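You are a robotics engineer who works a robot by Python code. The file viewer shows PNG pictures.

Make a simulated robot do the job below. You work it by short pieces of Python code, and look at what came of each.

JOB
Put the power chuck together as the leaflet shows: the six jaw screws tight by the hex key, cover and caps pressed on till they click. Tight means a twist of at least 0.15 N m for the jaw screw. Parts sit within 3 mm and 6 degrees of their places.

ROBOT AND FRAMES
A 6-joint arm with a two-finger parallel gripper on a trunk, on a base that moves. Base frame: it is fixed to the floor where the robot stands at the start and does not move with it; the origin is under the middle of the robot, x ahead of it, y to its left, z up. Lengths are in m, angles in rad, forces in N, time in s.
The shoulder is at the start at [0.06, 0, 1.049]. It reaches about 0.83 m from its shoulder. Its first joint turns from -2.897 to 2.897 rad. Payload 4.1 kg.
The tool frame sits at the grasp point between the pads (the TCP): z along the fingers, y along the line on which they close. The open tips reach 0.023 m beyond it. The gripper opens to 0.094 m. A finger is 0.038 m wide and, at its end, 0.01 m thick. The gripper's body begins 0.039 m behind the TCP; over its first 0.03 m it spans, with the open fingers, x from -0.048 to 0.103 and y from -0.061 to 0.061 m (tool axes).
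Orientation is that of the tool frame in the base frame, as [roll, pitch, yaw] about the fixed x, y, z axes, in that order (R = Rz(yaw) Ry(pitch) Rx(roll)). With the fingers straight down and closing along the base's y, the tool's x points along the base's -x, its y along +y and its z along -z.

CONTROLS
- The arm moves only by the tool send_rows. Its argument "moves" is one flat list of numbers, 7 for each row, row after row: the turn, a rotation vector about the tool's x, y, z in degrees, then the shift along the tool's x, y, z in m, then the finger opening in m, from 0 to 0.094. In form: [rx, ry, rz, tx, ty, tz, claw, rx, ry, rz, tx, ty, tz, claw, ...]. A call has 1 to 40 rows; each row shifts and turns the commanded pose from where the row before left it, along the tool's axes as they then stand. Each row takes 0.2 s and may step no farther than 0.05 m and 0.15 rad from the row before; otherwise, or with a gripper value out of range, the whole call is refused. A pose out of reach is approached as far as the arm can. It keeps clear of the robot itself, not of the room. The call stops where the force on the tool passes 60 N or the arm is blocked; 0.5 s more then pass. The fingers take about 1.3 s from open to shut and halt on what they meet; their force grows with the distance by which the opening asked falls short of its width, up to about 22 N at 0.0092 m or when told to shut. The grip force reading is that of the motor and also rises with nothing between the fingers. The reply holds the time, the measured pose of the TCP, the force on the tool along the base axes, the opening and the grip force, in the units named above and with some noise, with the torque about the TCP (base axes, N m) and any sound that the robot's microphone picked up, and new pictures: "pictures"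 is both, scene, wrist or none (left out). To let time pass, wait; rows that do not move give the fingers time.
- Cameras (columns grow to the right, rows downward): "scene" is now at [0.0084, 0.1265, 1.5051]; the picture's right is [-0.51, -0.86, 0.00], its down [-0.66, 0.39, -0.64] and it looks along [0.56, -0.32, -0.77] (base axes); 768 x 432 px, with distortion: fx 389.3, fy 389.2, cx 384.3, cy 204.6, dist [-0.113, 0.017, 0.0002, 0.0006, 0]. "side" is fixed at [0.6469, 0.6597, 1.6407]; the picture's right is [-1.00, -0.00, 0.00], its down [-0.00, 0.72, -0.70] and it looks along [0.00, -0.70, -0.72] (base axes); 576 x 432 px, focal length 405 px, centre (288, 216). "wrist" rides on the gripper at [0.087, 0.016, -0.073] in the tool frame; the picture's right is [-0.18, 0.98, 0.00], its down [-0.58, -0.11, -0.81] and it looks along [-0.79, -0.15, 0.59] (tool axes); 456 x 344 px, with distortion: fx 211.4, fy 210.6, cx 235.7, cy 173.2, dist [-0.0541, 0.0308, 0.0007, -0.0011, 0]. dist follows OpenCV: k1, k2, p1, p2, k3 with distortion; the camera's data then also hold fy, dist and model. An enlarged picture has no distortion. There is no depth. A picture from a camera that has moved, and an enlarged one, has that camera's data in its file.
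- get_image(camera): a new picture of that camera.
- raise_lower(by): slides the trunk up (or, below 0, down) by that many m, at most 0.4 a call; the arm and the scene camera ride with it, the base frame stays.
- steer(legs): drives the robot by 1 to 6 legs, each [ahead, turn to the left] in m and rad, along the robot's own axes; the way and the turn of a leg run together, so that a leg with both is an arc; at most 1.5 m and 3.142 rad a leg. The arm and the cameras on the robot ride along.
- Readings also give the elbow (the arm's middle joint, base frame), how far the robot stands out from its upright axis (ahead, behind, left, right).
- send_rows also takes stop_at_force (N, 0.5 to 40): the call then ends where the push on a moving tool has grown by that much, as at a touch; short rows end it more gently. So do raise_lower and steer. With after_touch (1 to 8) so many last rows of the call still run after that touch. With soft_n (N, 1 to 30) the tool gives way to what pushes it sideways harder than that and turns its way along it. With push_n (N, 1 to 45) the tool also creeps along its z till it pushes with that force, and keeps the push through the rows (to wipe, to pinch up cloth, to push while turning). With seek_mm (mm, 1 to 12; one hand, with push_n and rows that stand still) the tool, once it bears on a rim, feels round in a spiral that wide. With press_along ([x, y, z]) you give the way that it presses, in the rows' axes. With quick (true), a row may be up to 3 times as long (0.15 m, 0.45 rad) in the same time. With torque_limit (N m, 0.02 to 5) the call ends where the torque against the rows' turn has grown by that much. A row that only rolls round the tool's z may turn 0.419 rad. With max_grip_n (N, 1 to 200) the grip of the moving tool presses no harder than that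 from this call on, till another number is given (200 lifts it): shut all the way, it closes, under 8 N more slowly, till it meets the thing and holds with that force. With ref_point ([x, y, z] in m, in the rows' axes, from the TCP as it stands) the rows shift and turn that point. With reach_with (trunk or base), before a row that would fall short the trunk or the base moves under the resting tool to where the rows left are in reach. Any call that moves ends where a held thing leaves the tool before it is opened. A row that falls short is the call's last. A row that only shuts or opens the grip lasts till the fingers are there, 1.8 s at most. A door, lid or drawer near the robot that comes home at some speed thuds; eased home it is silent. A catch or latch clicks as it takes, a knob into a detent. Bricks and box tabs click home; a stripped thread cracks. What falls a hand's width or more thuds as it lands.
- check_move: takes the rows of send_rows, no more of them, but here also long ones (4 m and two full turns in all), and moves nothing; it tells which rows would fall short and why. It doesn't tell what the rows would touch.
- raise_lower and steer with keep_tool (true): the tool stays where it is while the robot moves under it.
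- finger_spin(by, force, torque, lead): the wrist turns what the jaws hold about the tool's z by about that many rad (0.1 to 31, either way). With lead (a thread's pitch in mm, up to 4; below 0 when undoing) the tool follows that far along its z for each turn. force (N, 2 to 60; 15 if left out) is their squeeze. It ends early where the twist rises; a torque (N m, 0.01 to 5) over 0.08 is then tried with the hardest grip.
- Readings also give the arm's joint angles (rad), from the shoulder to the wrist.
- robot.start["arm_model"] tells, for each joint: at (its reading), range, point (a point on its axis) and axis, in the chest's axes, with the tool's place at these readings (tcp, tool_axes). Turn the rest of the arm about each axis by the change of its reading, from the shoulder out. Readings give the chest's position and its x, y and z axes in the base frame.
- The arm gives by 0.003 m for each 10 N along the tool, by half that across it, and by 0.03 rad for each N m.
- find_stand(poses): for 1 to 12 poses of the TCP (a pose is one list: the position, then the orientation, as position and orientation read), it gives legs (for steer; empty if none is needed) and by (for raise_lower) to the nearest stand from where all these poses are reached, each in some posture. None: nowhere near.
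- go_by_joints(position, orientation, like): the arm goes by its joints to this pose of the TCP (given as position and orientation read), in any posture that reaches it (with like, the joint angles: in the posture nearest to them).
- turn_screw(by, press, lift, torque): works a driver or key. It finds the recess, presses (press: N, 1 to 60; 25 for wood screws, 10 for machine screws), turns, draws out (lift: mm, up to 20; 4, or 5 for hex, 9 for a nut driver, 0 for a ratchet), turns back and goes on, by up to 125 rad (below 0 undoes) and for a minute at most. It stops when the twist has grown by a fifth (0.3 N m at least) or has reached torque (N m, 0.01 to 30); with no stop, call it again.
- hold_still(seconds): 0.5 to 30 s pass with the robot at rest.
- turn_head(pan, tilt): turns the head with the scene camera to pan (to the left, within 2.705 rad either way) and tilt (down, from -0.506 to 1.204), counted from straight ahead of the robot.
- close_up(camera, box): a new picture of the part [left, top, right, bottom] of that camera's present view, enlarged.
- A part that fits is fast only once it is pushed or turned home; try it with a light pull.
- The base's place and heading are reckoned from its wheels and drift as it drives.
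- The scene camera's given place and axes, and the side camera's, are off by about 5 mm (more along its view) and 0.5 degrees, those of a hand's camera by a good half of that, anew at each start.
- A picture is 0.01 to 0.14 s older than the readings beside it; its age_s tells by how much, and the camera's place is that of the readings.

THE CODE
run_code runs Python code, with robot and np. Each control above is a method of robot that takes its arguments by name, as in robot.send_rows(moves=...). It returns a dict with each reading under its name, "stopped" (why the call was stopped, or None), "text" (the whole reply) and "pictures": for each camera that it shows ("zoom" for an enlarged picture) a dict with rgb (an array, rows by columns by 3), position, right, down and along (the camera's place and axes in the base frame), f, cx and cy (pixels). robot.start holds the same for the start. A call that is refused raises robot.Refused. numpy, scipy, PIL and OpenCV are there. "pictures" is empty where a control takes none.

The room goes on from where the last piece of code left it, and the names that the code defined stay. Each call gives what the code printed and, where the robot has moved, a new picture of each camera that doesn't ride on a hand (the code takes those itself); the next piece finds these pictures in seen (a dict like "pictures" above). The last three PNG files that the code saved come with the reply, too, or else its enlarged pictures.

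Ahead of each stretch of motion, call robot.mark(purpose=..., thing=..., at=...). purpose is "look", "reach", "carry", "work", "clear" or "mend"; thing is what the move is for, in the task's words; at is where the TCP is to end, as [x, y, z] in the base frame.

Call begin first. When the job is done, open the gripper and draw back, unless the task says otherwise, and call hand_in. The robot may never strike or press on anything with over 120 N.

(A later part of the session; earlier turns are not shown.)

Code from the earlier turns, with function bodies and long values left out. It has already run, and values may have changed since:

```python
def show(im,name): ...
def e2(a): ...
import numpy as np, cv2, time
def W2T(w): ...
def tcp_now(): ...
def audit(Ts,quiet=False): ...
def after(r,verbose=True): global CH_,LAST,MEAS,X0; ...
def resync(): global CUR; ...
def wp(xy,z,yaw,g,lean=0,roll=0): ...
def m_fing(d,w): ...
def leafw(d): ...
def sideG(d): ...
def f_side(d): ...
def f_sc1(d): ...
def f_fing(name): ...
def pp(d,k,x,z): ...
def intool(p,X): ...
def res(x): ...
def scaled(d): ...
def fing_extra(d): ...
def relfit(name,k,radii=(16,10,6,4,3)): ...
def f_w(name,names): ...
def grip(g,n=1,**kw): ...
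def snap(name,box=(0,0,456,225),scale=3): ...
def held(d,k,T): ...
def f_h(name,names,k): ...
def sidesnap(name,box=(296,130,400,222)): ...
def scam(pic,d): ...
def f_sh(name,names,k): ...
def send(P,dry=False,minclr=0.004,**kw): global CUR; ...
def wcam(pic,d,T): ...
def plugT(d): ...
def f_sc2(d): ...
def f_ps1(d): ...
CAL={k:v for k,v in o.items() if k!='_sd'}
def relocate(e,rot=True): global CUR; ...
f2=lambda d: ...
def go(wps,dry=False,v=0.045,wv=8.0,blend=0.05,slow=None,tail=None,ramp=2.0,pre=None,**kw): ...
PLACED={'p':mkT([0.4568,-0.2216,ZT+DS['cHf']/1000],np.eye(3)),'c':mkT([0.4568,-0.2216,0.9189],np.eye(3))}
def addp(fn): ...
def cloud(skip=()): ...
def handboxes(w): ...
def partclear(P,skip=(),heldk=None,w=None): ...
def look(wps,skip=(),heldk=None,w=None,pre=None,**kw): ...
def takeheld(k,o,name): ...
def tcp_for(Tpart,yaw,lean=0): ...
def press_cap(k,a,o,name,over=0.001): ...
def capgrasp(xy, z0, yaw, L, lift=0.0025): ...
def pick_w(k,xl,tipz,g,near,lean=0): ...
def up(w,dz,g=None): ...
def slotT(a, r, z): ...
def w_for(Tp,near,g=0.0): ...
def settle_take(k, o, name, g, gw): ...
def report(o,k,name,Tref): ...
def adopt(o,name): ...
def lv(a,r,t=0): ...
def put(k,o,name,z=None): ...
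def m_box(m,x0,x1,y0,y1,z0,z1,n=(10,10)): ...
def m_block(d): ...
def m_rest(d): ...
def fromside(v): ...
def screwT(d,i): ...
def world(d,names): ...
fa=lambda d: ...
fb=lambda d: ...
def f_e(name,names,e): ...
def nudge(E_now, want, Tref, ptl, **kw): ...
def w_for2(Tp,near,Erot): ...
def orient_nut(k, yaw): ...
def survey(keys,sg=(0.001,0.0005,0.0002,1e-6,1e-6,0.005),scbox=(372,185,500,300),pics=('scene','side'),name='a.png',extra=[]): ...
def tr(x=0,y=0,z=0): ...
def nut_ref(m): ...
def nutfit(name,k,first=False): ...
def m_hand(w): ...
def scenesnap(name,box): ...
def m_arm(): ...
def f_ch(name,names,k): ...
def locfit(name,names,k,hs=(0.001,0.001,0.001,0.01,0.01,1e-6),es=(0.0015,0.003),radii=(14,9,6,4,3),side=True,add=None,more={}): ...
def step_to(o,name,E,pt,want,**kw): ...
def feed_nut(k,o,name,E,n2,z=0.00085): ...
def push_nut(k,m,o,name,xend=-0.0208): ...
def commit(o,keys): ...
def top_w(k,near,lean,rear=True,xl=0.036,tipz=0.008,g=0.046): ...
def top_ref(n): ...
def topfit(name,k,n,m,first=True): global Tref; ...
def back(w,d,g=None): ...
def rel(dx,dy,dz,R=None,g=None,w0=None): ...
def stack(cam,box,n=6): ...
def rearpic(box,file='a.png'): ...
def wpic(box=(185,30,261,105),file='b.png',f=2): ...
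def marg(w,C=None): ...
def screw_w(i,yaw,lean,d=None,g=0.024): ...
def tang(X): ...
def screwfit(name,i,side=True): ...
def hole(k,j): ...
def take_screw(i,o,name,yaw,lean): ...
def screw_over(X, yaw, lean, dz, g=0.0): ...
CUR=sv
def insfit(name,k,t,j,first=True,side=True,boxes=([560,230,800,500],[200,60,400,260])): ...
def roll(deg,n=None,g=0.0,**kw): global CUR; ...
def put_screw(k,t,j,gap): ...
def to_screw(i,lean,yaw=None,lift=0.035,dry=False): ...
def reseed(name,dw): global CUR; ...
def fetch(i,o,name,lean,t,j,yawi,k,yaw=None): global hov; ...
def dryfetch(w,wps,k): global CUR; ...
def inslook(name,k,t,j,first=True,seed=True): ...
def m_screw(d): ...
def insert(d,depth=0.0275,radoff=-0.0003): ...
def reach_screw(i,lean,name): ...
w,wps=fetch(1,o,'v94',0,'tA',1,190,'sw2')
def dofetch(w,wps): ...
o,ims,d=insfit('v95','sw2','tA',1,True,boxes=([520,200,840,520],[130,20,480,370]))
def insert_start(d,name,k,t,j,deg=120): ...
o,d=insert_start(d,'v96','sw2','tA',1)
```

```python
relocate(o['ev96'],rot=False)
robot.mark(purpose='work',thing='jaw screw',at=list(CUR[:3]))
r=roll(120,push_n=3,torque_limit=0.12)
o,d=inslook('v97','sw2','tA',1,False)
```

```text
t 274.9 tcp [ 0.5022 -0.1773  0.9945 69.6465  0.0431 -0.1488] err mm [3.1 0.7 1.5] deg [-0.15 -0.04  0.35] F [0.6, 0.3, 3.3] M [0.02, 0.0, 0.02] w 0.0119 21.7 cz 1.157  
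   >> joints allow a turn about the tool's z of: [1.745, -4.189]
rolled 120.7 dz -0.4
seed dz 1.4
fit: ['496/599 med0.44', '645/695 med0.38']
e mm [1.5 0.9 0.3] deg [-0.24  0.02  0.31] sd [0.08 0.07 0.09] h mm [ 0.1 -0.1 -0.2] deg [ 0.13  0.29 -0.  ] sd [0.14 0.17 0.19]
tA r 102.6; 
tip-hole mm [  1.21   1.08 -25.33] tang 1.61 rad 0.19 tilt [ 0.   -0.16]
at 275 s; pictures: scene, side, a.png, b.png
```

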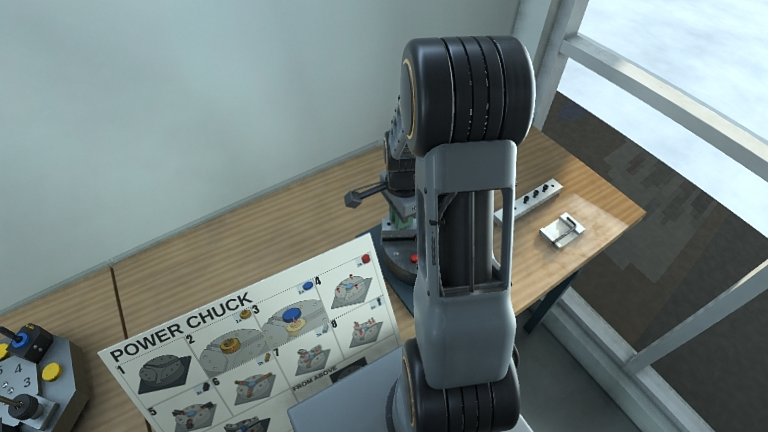

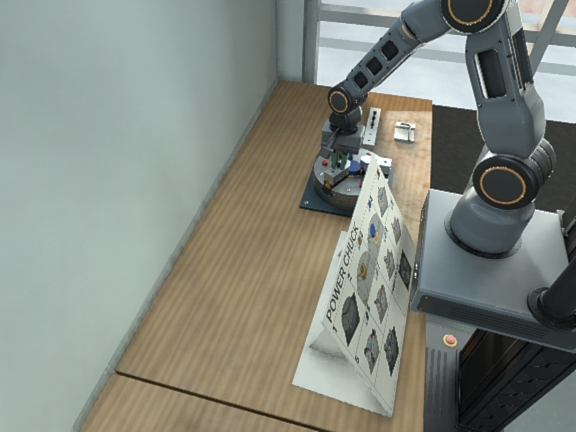

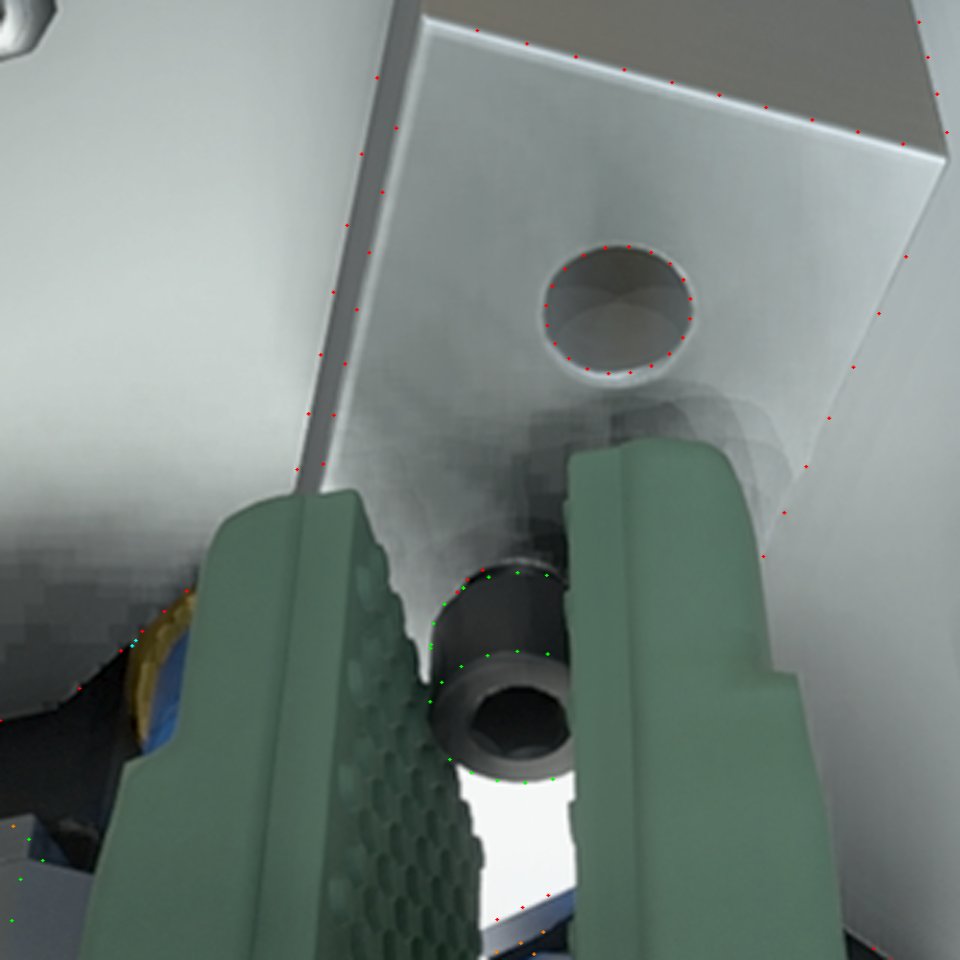

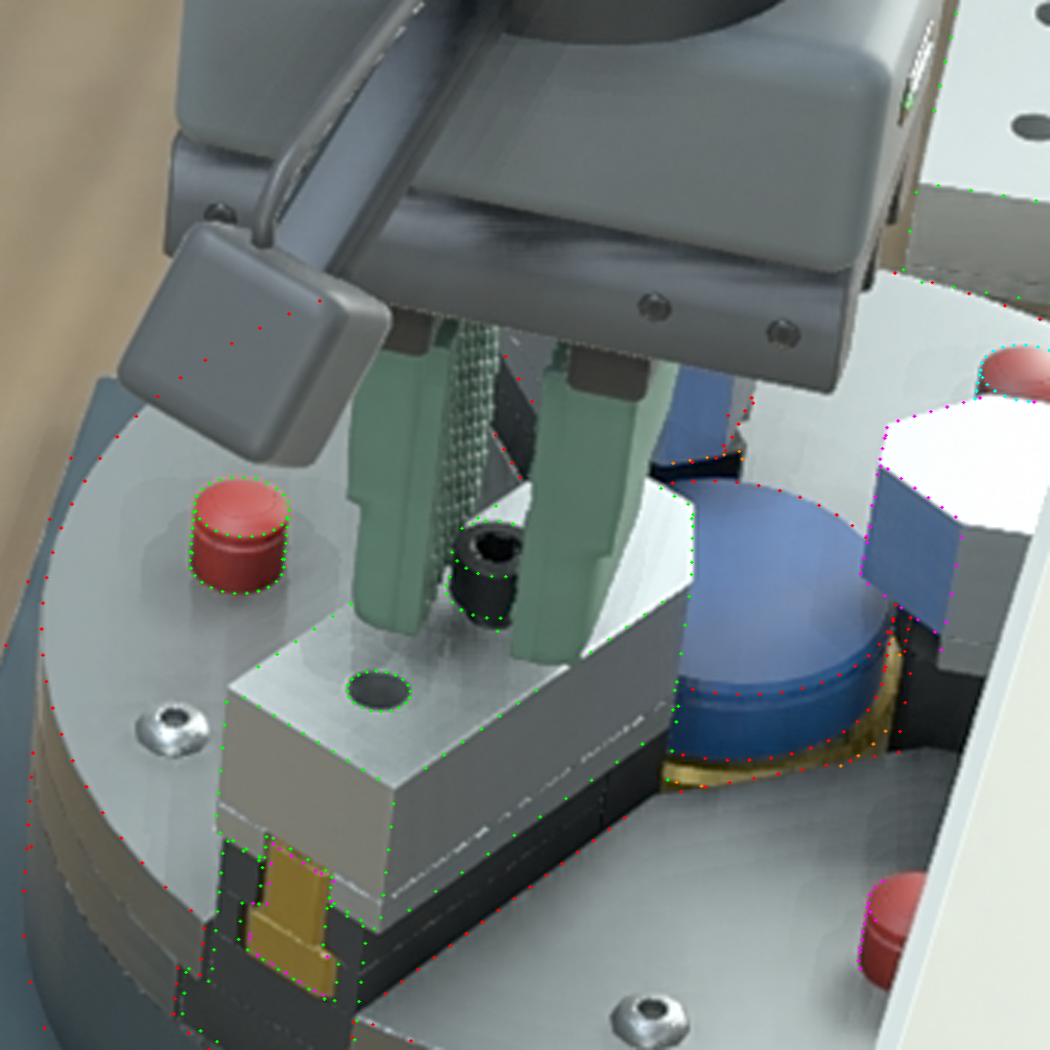

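```python
put_screw('sw2','tA',1,0.004); relocate(o['ev97'],rot=False)
g,wps,P=to_screw(4,6); print(P.round(3))
assert partclear(P,('sw2',))[0][0]>0.005
o=reach_screw(4,6,'v98')
w,wps=fetch(4,o,'v98',6,'tA',0,44,'sw3'); P=dryfetch(w,wps,'sw3'); print(P.round(3))
audit([W2T(screw_over(hole('tA',0),44,6,z)) for z in (0.01,-0.027)])
```

```text
rows 13 leaf clr 0.071 joint margin [1.8  0.78 0.43 2.8  0.97 1.81] max dq 0.25
parts ((0.0084, 's4', 4, 12), 0.289)
[[ 0.5   -0.177  1.004 70.     0.     0.     0.021]
 [ 0.493 -0.194  1.025 70.181  0.27   0.     0.022]
 [ 0.475 -0.234  1.025 70.599  0.895  0.     0.022]
 [ 0.457 -0.274  1.023 71.018  1.521  0.     0.023]
 [ 0.439 -0.314  1.021 71.437  2.147  0.     0.023]
 [ 0.421 -0.354  1.018 71.856  2.772  0.     0.023]
 [ 0.404 -0.394  1.009 72.268  3.388  0.     0.023]
 [ 0.387 -0.432  0.997 72.67   3.989  0.     0.023]
 [ 0.369 -0.471  0.984 73.072  4.589  0.     0.024]
 [ 0.352 -0.509  0.972 73.474  5.19   0.     0.024]
 [ 0.336 -0.547  0.957 73.868  5.779  0.     0.024]
 [ 0.329 -0.561  0.931 74.016  6.     0.     0.024]
 [ 0.329 -0.561  0.92  74.016  6.     0.     0.024]]
rows 13 leaf clr 0.071 joint margin [1.8  0.78 0.43 2.8  0.97 1.81] max dq 0.25
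parts ((0.0084, 's4', 4, 12), 0.289)
rows 14 leaf clr 0.071 joint margin [1.8  0.78 0.43 2.8  0.97 1.81] max dq 0.25
t 278.4 tcp [ 0.3288 -0.5608  0.9172 74.2312  5.6162 -0.1012] err mm [-0.4  0.2 -2.7] deg [-0.12  0.38 -0.21] F [0.2, -0.7, -0.3] M [0.02, 0.01, 0.0] w 0.0238 0.2 cz 1.157  
   >> joints allow a turn about the tool's z of: [2.443, -3.491]
seed dz -4.4
fit: ['178/200 med0.24', '453/485 med0.36']
e mm [-0.  -2.4 -0.8] deg [-0.09  0.43 -0.05] sd [0.11 0.07 0.19] 
screw off [-0.02 -0.14]
corr [  0.3  -1.2 -10.4]
rows 14 leaf clr 0.068 joint margin [1.79 0.77 0.46 2.7  0.95 1.13] max dq 0.23
parts ((0.0127, 's3', 2, 0), 0.249)
tip clr [0.009 0.014 0.015 0.015]
[[ 0.327 -0.561  0.917 74.016  6.     0.     0.   ]
 [ 0.327 -0.561  0.95  74.016  6.     0.     0.   ]
 [ 0.338 -0.539  0.984 72.342  6.     0.     0.   ]
 [ 0.355 -0.502  1.    69.573  6.     0.     0.   ]
 [ 0.373 -0.465  1.016 66.766  6.     0.     0.   ]
 [ 0.391 -0.427  1.028 63.907  6.     0.     0.   ]
 [ 0.41  -0.387  1.035 60.951  6.     0.     0.   ]
 [ 0.429 -0.347  1.037 57.963  6.     0.     0.   ]
 [ 0.448 -0.307  1.039 54.975  6.     0.     0.   ]
 [ 0.467 -0.268  1.041 51.987  6.     0.     0.   ]
 [ 0.486 -0.228  1.043 48.999  6.     0.     0.   ]
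 [ 0.505 -0.188  1.045 46.01   6.     0.     0.   ]
 [ 0.518 -0.161  1.036 44.     6.     0.     0.   ]
 [ 0.518 -0.161  1.025 44.     6.     0.     0.   ]]
rows 2 leaf clr 0.068 joint margin [2.57 1.62 0.45 2.68 1.29 1.09] max dq 0.10
at 278 s; pictures: scene, side, a.png
```

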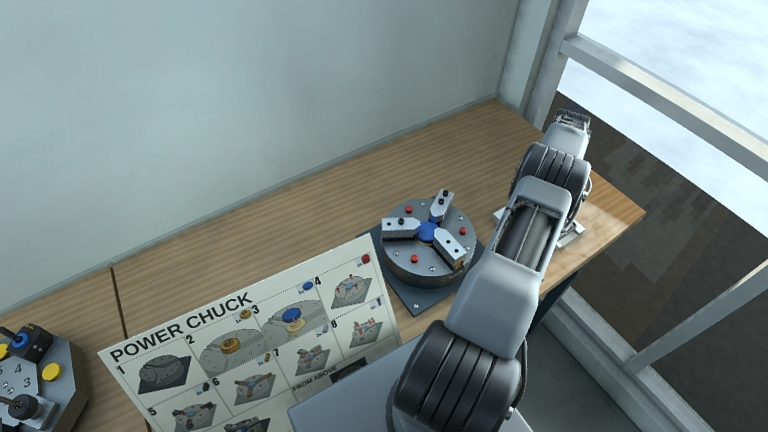

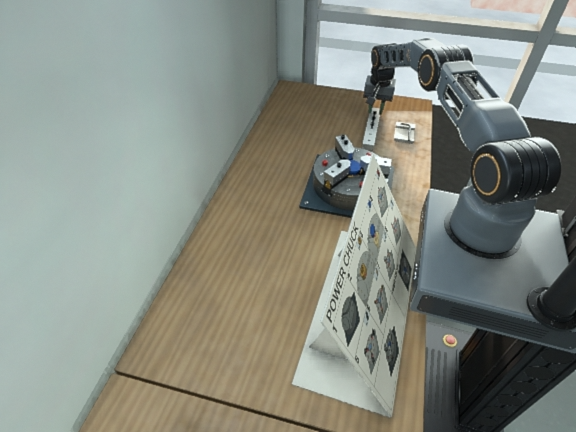

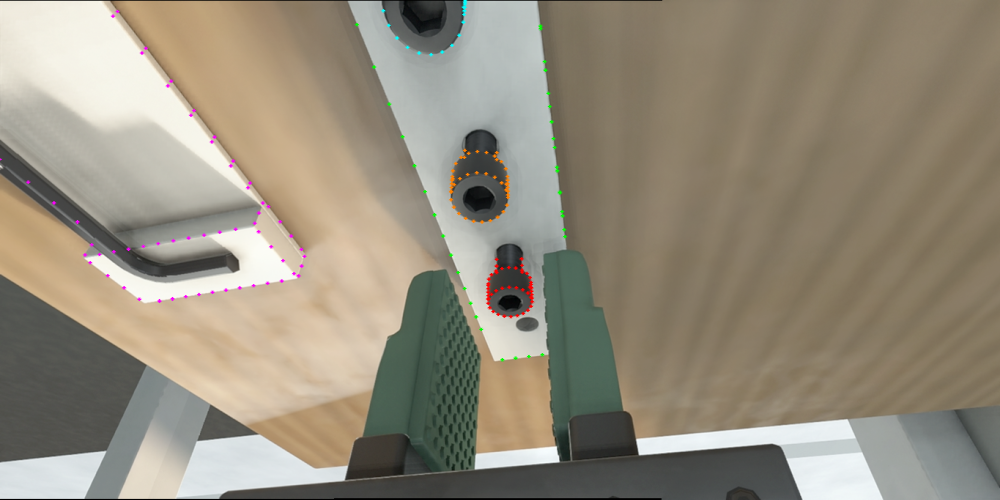

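```python
r=dofetch(w,wps)
o,d=inslook('v99','sw3','tA',0)
```

```text
t 279.7 tcp [ 0.3289 -0.5603  0.9073 74.1373  5.6066 -0.0453] err mm [1.7 1.1 1.4] deg [-0.06  0.39 -0.12] F [-0.3, 0.0, 0.4] M [0.0, -0.02, 0.01] w 0.0122 21.9 cz 1.157  
   >> mean force: [0.03, -0.36, -0.09] | joints allow a turn about the tool's z of: [2.443, -3.491]
rows 14 leaf clr 0.068 joint margin [1.79 0.77 0.46 2.7  0.95 1.13] max dq 0.23
t 283.0 tcp [ 0.521  -0.1604  1.0287 43.8824  5.6326 -0.0256] err mm [3.1 0.6 3.7] deg [-0.01  0.37  0.12] F [-0.8, 0.6, -0.5] M [-0.02, -0.01, 0.0] w 0.0121 22.1 cz 1.157  
   >> joints allow a turn about the tool's z of: [1.047, -4.887]
seed dz 2.8
fit: ['800/925 med0.48', '713/779 med0.41']
e mm [ 2.2  2.4 -0. ] deg [0.02 0.35 0.2 ] sd [0.08 0.1  0.11] h mm [-0.1 -0.1  1. ] deg [-0.05  0.13  0.  ] sd [0.13 0.18 0.2 ]
tA r 102.3; 
tip-hole mm [ 1.39 -1.94 12.63] tang -0.66 rad 2.29 tilt [-0.13 -0.3 ]
at 283 s; pictures: scene, side, a.png, b.png
```

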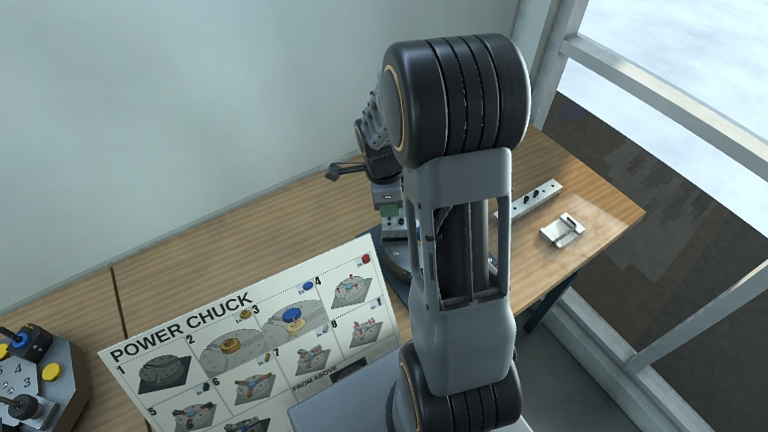

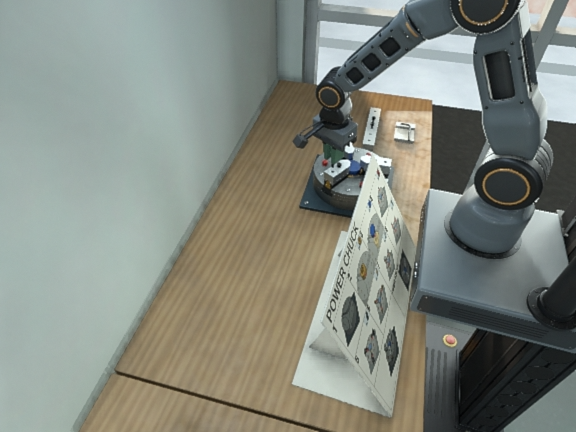

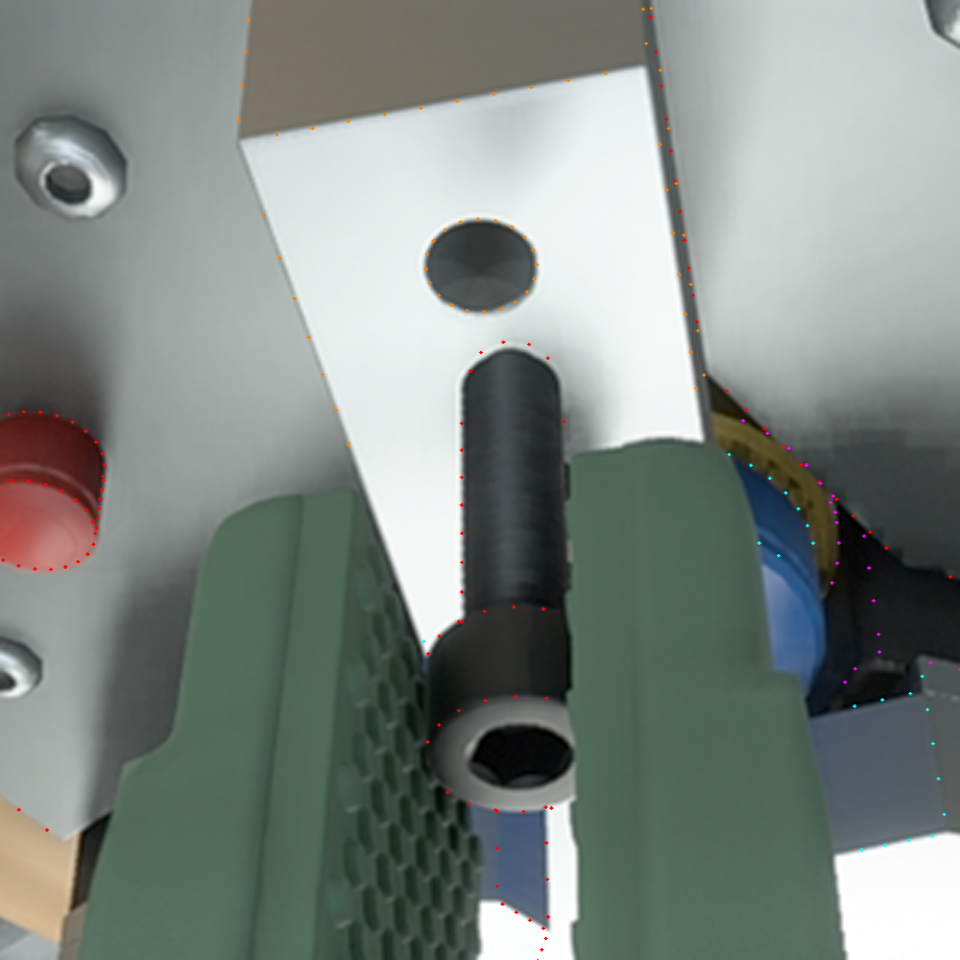

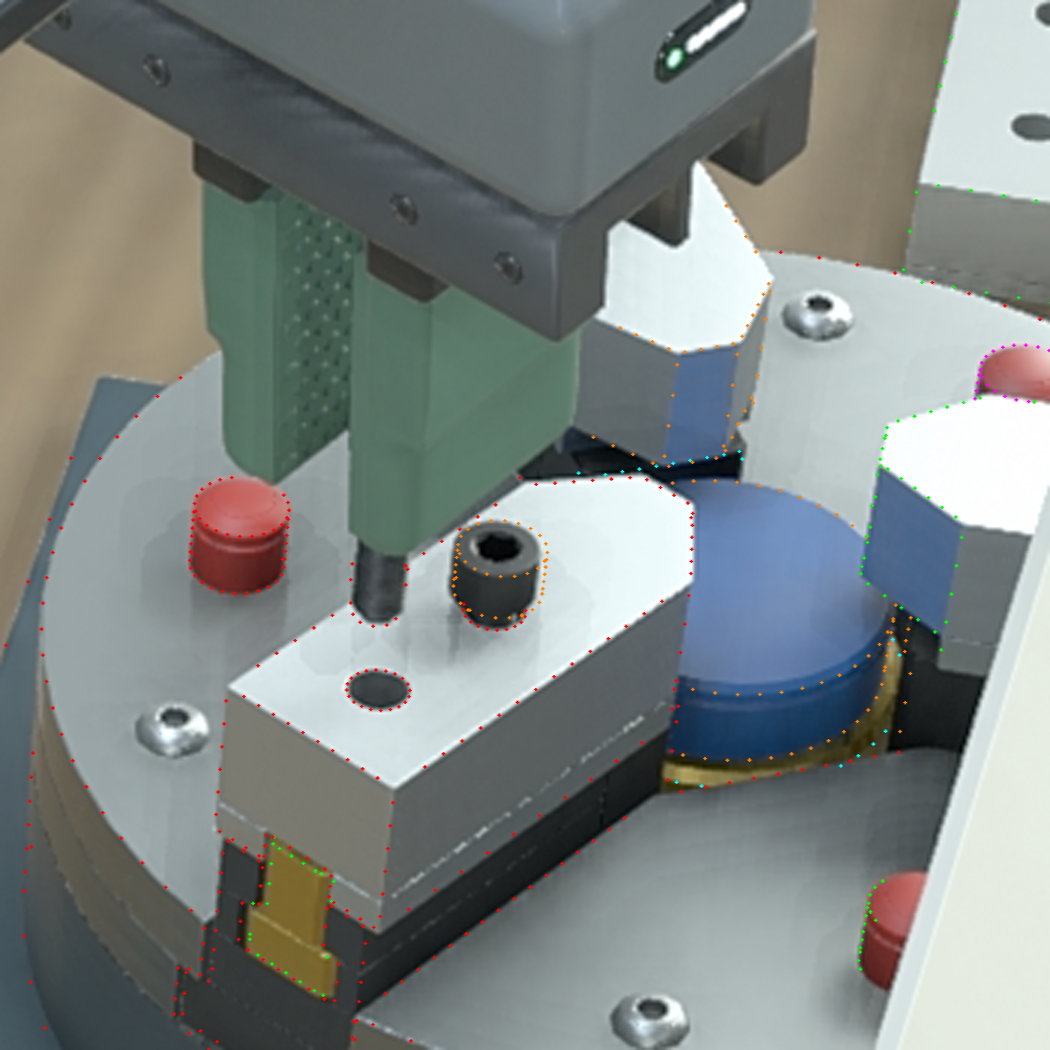

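```python
d2=d.copy(); d2[:2]-=0.0003*e2(np.radians(44))
r=insert(d2,radoff=0.0)
o,d=inslook('v100','sw3','tA',0,False)
```

```text
rows 10 leaf clr 0.066 joint margin [2.57 1.62 0.45 2.68 1.3  1.1 ] max dq 0.02
t 285.5 tcp [ 0.5198 -0.1611  0.9937 43.8774  5.6508 -0.1952] err mm [ 3.1 -2.2  1.8] deg [-0.18  0.35  0.12] F [0.8, 0.0, 0.0] M [0.05, -0.03, 0.0] w 0.0121 21.8 cz 1.157 STOP: stopped in row 10: the force on the tool changed by as much as was asked; the commanded pose now lies on the row's line, as far along as the tool got
   >> joints allow a turn about the tool's z of: [1.047, -4.887] | stopped in row 10: the force on the tool changed by as much as was asked; the commanded pose now lies on the row's line, as far along as the tool got
   CUR [ 0.5167 -0.1589  0.9919 44.      6.      0.      0.    ]
stopped in row 10: the force on the tool changed by as much as was asked; the commanded pose now lies on the row's line, as far along as the tool got depth -23.171827624616892
seed dz 0.4
fit: ['531/647 med0.53', '544/590 med0.38']
e mm [ 1.   2.5 -0.6] deg [-0.15  0.39  0.17] sd [0.09 0.08 0.09] h mm [-0.  -0.1  1. ] deg [-0.05  0.14  0.  ] sd [0.18 0.18 0.18]
tA r 101.8; 
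tip-hole mm [  0.07  -0.48 -22.49] tang -0.33 rad 0.35 tilt [-0.27 -0.22]
at 285 s; pictures: scene, side, a.png, b.png
```

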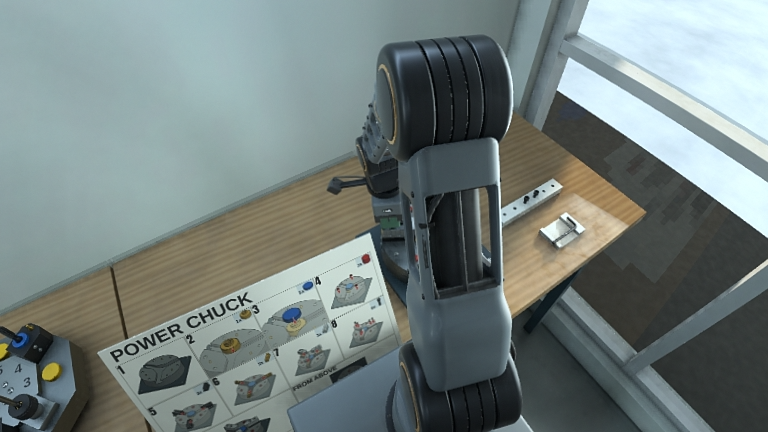

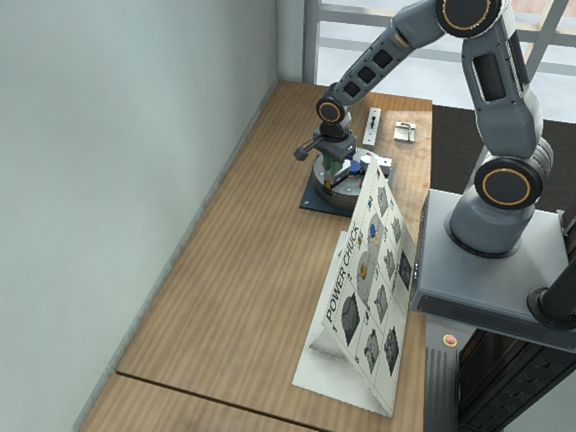

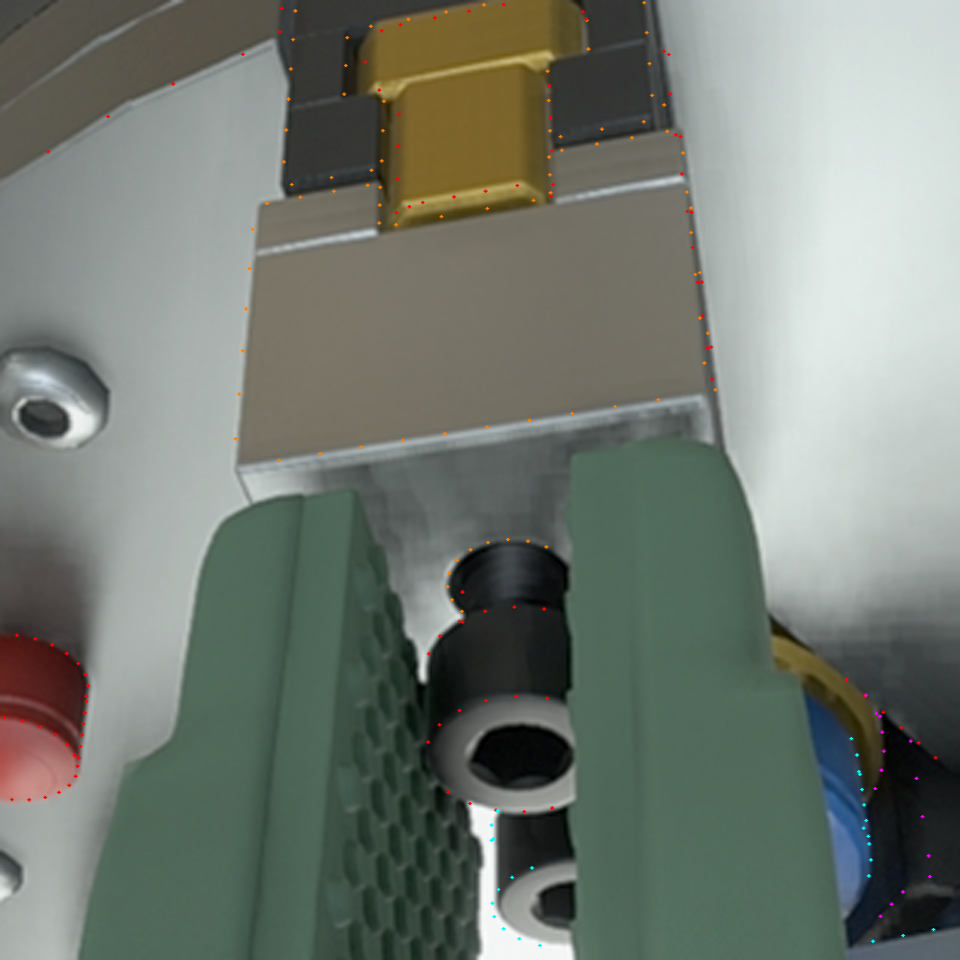

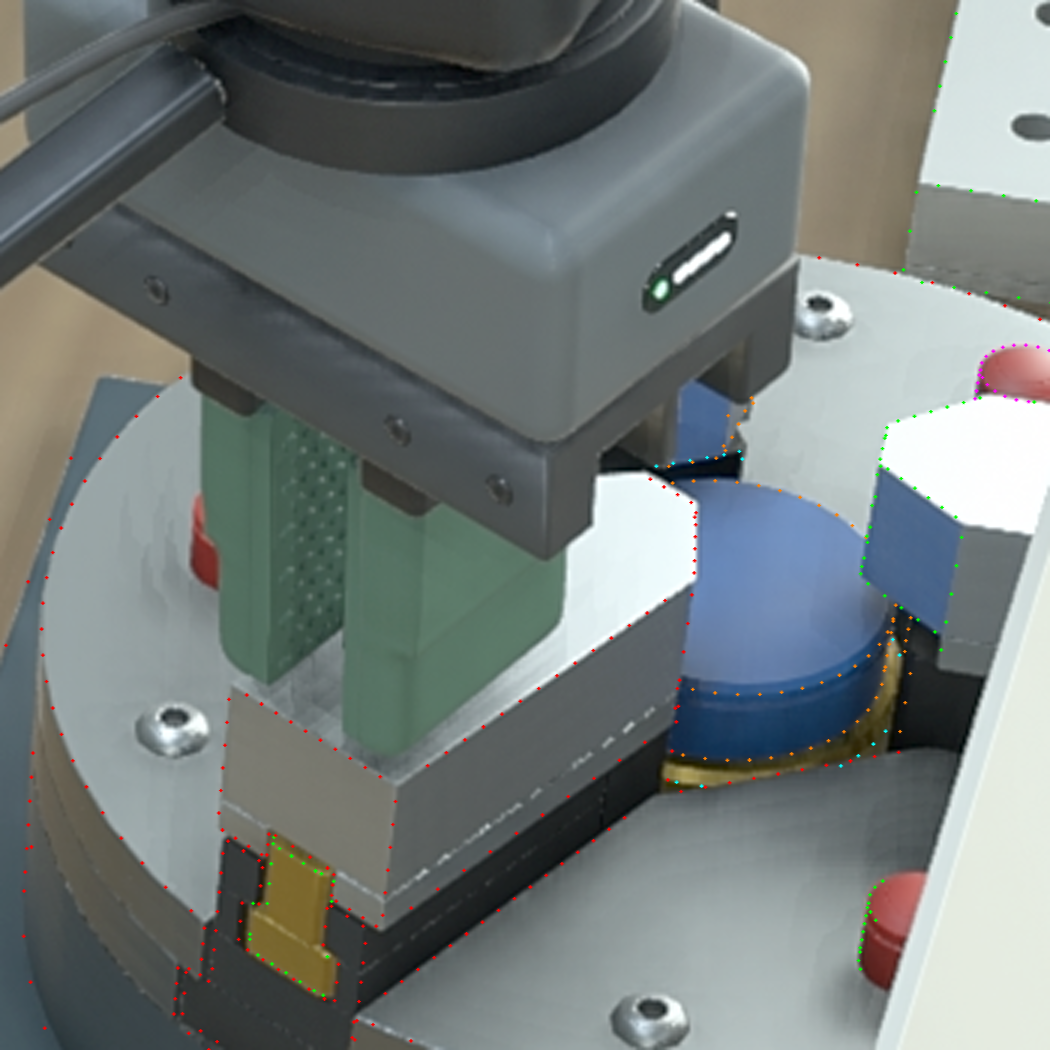

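```python
robot.mark(purpose='mend',thing='jaw screw',at=list(CUR[:3]-[0,0,0.003]))
relocate(o['ev100'],rot=False)
u=np.r_[e2(np.radians(44)),0]; tg=tang(CUR); rad=np.array([tg[1],-tg[0],0])
w1=CUR.copy(); w1[:3]+=0.0015*u-0.0002*rad+[0,0,0.0006]; z0=CUR[2]
r=send(np.array([(CUR+w1)/2,w1,w1,up(w1,-0.002,0.),up(w1,-0.004,0.),up(w1,-0.006,0.)]),stop_at_force=4); print((CUR[2]-z0)*1000)
o,d=inslook('v101','sw3','tA',0,False)
```

```text
t 287.3 tcp [ 0.5202 -0.1586  0.9916 43.8838  5.6381 -0.0758] err mm [0.  0.2 3. ] deg [-0.06  0.36  0.12] F [0.4, -0.7, 1.1] M [-0.03, -0.02, -0.03] w 0.0121 22.3 cz 1.157 STOP: stopped in row 6: the force on the tool changed by as much as was asked; the commanded pose now lies on the row's line, as far along as the tool got
   >> joints allow a turn about the tool's z of: [1.047, -4.887] | stopped in row 6: the force on the tool changed by as much as was asked; the commanded pose now lies on the row's line, as far along as the tool got
   CUR [ 0.5201 -0.1588  0.9886 44.      6.      0.      0.    ]
-3.748010321790729
seed dz 0.4
fit: ['488/592 med0.51', '527/576 med0.35']
e mm [ 0.2  0.  -1. ] deg [-0.15  0.3   0.18] sd [0.09 0.08 0.1 ] h mm [-0.1 -0.1  1. ] deg [-0.03  0.14  0.  ] sd [0.18 0.18 0.18]
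tA r 101.8; 
tip-hole mm [  1.15   0.88 -25.09] tang 1.40 rad 0.37 tilt [-0.22 -0.17]
at 287 s; pictures: scene, side, a.png, b.png
```

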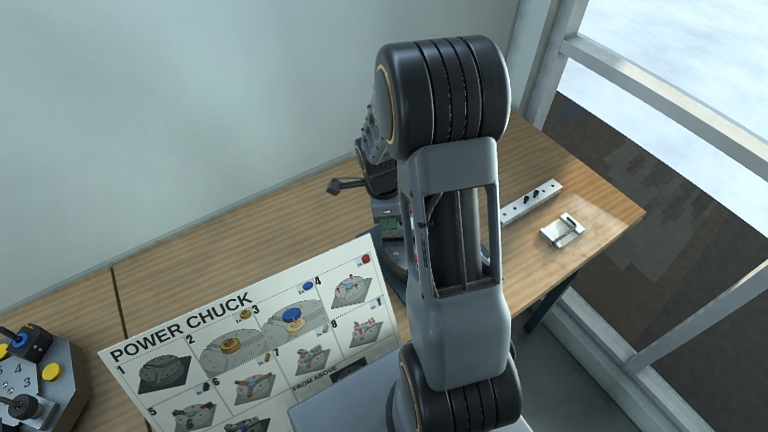

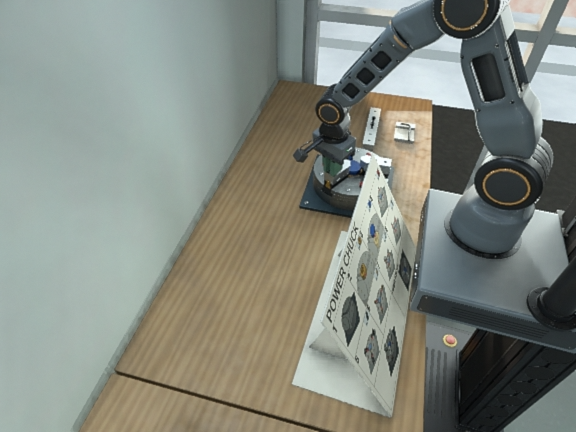

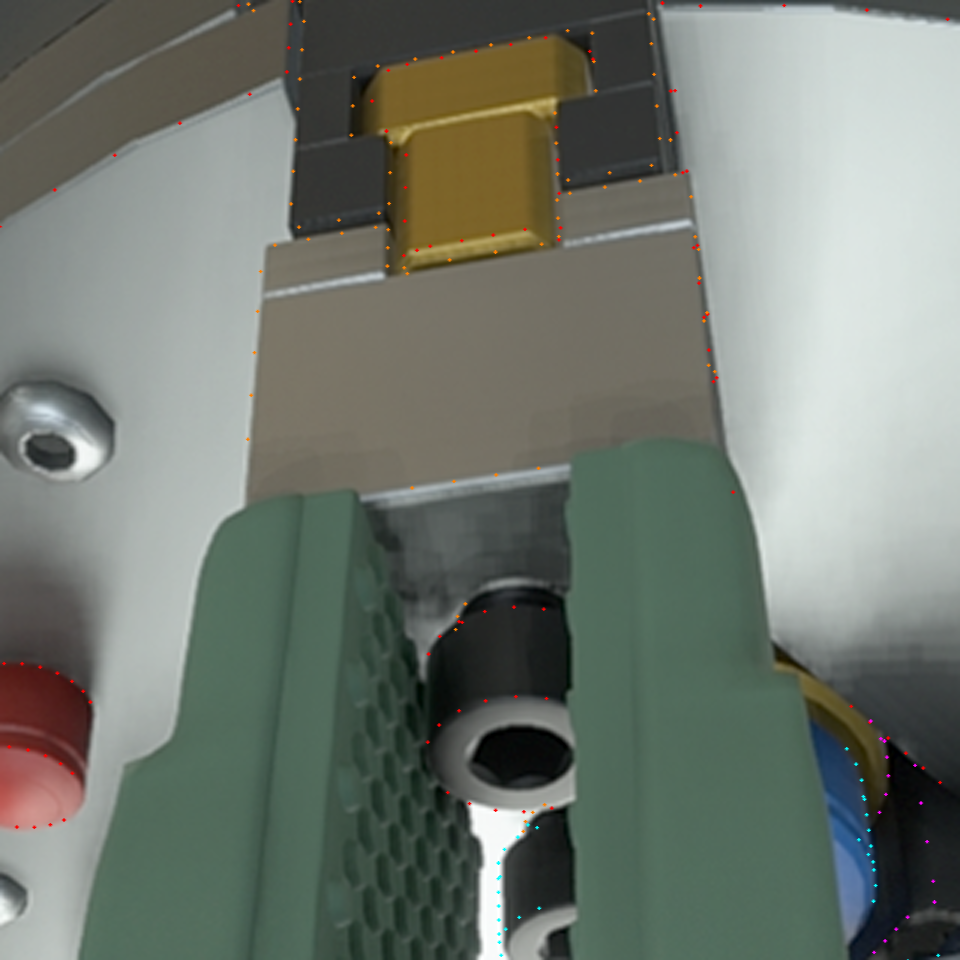

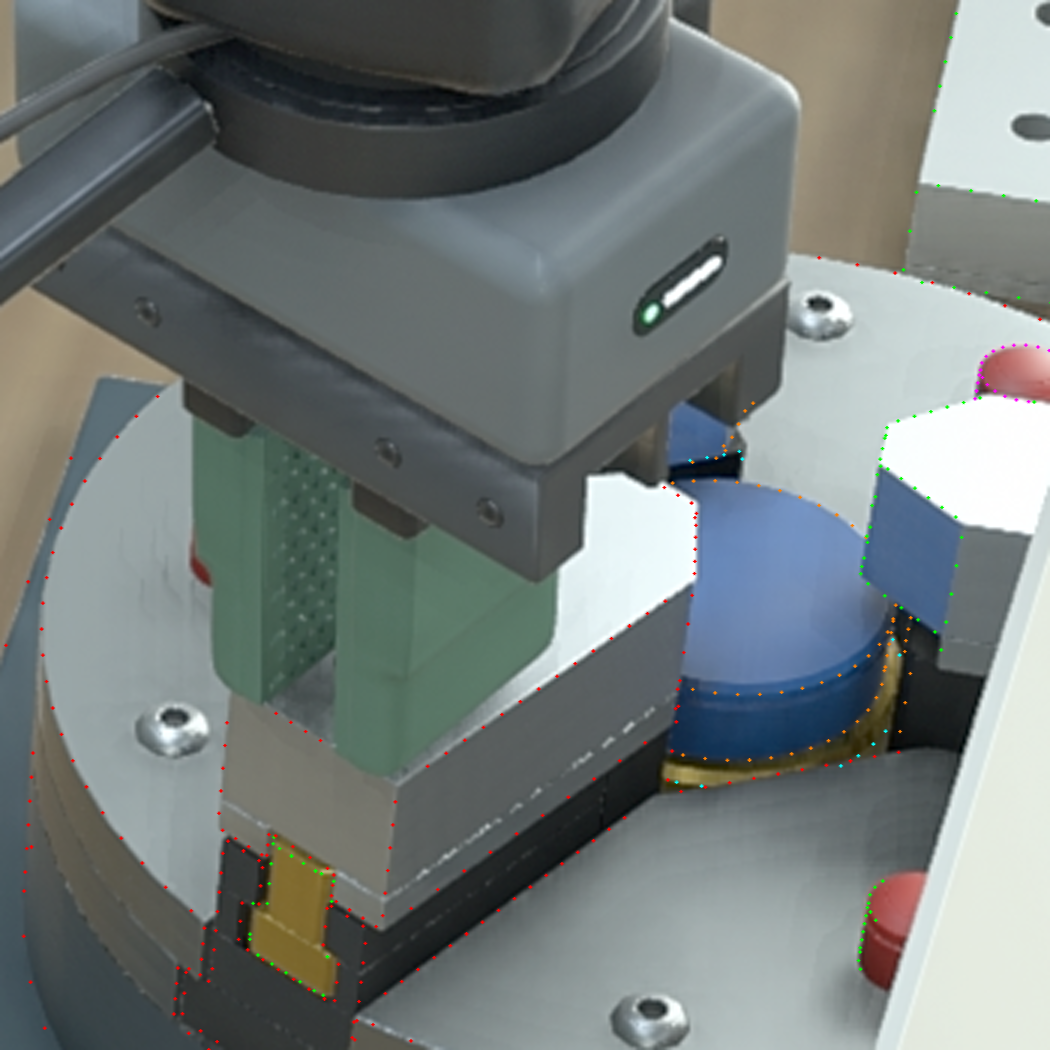

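```python
put_screw('sw3','tA',0,0.005); PLACED['sw3'][:3,3]+=0.0008*u; PLACED['sw2'][:3,3]+=0.0004*u; relocate(o['ev101'],rot=False)
g,wps,P=to_screw(2,0); print(P.round(3))
assert partclear(P,('sw3',))[0][0]>0.0015
print(partclear(P[1:],('sw3',)))
o=reach_screw(2,0,'v102')
w,wps=fetch(2,o,'v102',0,'tB',1,190,'sw4'); P=dryfetch(w,wps,'sw4'); print(P.round(3))
audit([W2T(np.r_[screw_over(hole('tB',1),y,0,-0.027)]) for y in range(190,60,-10)])
```

```text
rows 12 leaf clr 0.068 joint margin [1.84 0.98 0.46 2.69 1.07 1.1 ] max dq 0.19
parts ((0.0075, 's2', 4, 11), 0.248)
[[ 0.52  -0.159  1.001 44.     6.     0.     0.021]
 [ 0.512 -0.175  1.022 45.493  5.701  0.     0.022]
 [ 0.492 -0.214  1.021 48.997  5.001  0.     0.022]
 [ 0.472 -0.253  1.019 52.501  4.301  0.     0.023]
 [ 0.452 -0.293  1.017 56.005  3.6    0.     0.023]
 [ 0.432 -0.331  1.011 59.482  2.905  0.     0.023]
 [ 0.412 -0.369  0.999 62.856  2.231  0.     0.023]
 [ 0.393 -0.406  0.986 66.196  1.563  0.     0.023]
 [ 0.374 -0.444  0.972 69.535  0.896  0.     0.024]
 [ 0.355 -0.48   0.957 72.816  0.24   0.     0.024]
 [ 0.348 -0.494  0.93  74.016  0.     0.     0.024]
 [ 0.348 -0.494  0.919 74.016  0.     0.     0.024]]
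((0.0075, 's2', 4, 10), 0.254)
rows 12 leaf clr 0.068 joint margin [1.84 0.98 0.46 2.69 1.07 1.1 ] max dq 0.19
parts ((0.0075, 's2', 4, 11), 0.248)
rows 13 leaf clr 0.068 joint margin [1.84 0.98 0.46 2.69 1.07 1.09] max dq 0.19
t 290.8 tcp [ 0.3484 -0.4914  0.9167 74.0006 -0.4693  0.0258] err mm [-0.1  2.2 -2.1] deg [0.03 0.47 0.02] F [0.2, -0.7, -0.2] M [0.0, 0.0, -0.02] w 0.0235 0.0 cz 1.157  
   >> joints allow a turn about the tool's z of: [2.443, -3.491]
seed dz -2.8
fit: ['206/219 med0.36', '376/405 med0.38']
e mm [ 1.8 -2.6  0. ] deg [0.04 0.36 0.2 ] sd [0.23 0.08 0.2 ] 
screw off [-0.04  0.09]
corr [  0.1  -2.8 -11.1]
rows 18 leaf clr 0.102 joint margin [1.83 0.97 0.28 2.86 1.03 1.82] max dq 0.13
parts ((0.0125, 's3', 2, 0), 0.344)
tip clr [0.009 0.015 0.02  0.025]
[[  0.346  -0.494   0.916  74.016   0.      0.      0.   ]
 [  0.346  -0.494   0.949  74.016   0.      0.      0.   ]
 [  0.349  -0.48    0.982  79.711   0.      0.      0.   ]
 [  0.352  -0.46    0.994  87.761   0.      0.      0.   ]
 [  0.356  -0.44    1.006  95.812   0.      0.      0.   ]
 [  0.359  -0.42    1.017 103.862   0.      0.      0.   ]
 [  0.363  -0.4     1.027 111.912   0.      0.      0.   ]
 [  0.366  -0.38    1.033 119.963   0.      0.      0.   ]
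 [  0.369  -0.361   1.035 128.013   0.      0.      0.   ]
 [  0.373  -0.341   1.036 136.063   0.      0.      0.   ]
 [  0.376  -0.321   1.038 144.114   0.      0.      0.   ]
 [  0.38   -0.301   1.039 152.164   0.      0.      0.   ]
 [  0.383  -0.281   1.04  160.214   0.      0.      0.   ]
 [  0.386  -0.261   1.042 168.265   0.      0.      0.   ]
 [  0.39   -0.241   1.043 176.315   0.      0.      0.   ]
 [  0.393  -0.221   1.044 184.365   0.      0.      0.   ]
 [  0.396  -0.207   1.035 190.      0.      0.      0.   ]
 [  0.396  -0.207   1.024 190.      0.      0.      0.   ]]
rows 13 leaf clr 0.064 joint margin [2.18 1.73 0.27 2.86 1.49 1.83] max dq 0.17
at 291 s; pictures: scene, side, a.png
```

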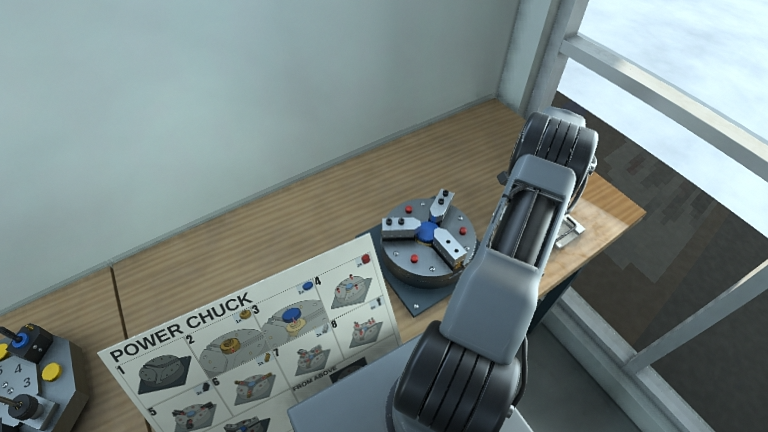

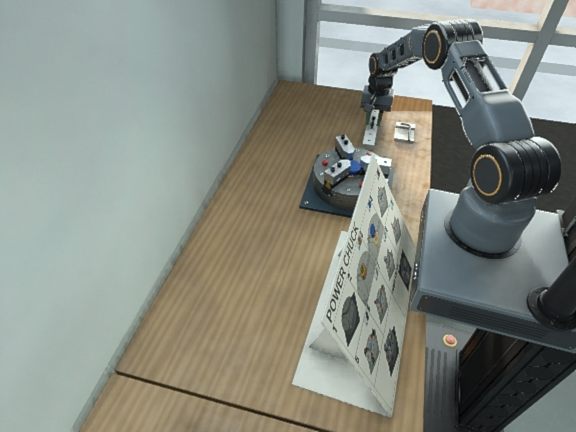

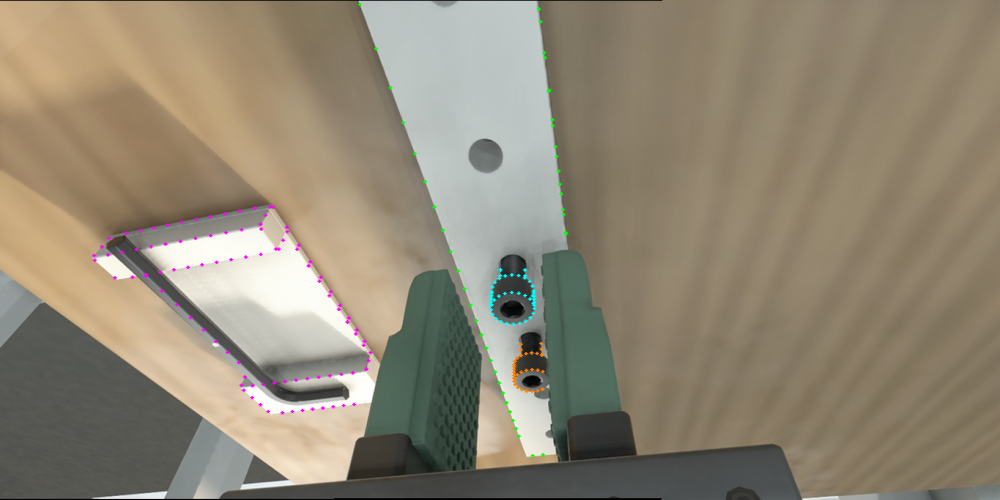

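```python
r=dofetch(w,wps)
o,d=inslook('v103','sw4','tB',1)
```

```text
t 292.1 tcp [ 0.3489 -0.4948  0.907  73.8084 -0.4863  0.0681] err mm [ 2.4 -0.8  2.1] deg [0.07 0.49 0.21] F [0.0, 0.3, 0.5] M [-0.02, -0.02, 0.04] w 0.0123 21.2 cz 1.157  
   >> mean force: [-0.28, 0.16, 0.21] | joints allow a turn about the tool's z of: [2.443, -3.491]
rows 18 leaf clr 0.102 joint margin [1.83 0.97 0.28 2.86 1.03 1.82] max dq 0.13
t 296.2 tcp [  0.3978  -0.2104   1.0278 190.1906   0.1054  -0.1243] err mm [ 2.1 -3.1  4. ] deg [-0.12 -0.11 -0.19] F [0.0, 1.1, -0.9] M [0.01, 0.0, 0.02] w 0.0122 21.8 cz 1.157  
   >> joints allow a turn about the tool's z of: [4.189, -1.745]
seed dz 2.9
fit: ['649/738 med0.43', '755/822 med0.42']
e mm [ 0.5 -2.6 -0.1] deg [-0.11 -0.14 -0.04] sd [0.12 0.1  0.1 ] h mm [-0.2 -0.   0.2] deg [-0.06  0.28  0.  ] sd [0.14 0.16 0.23]
tB r 100.5; 
tip-hole mm [-2.29 -4.46 12.25] tang -4.30 rad 2.57 tilt [-0.23  0.14]
at 296 s; pictures: scene, side, a.png, b.png
```

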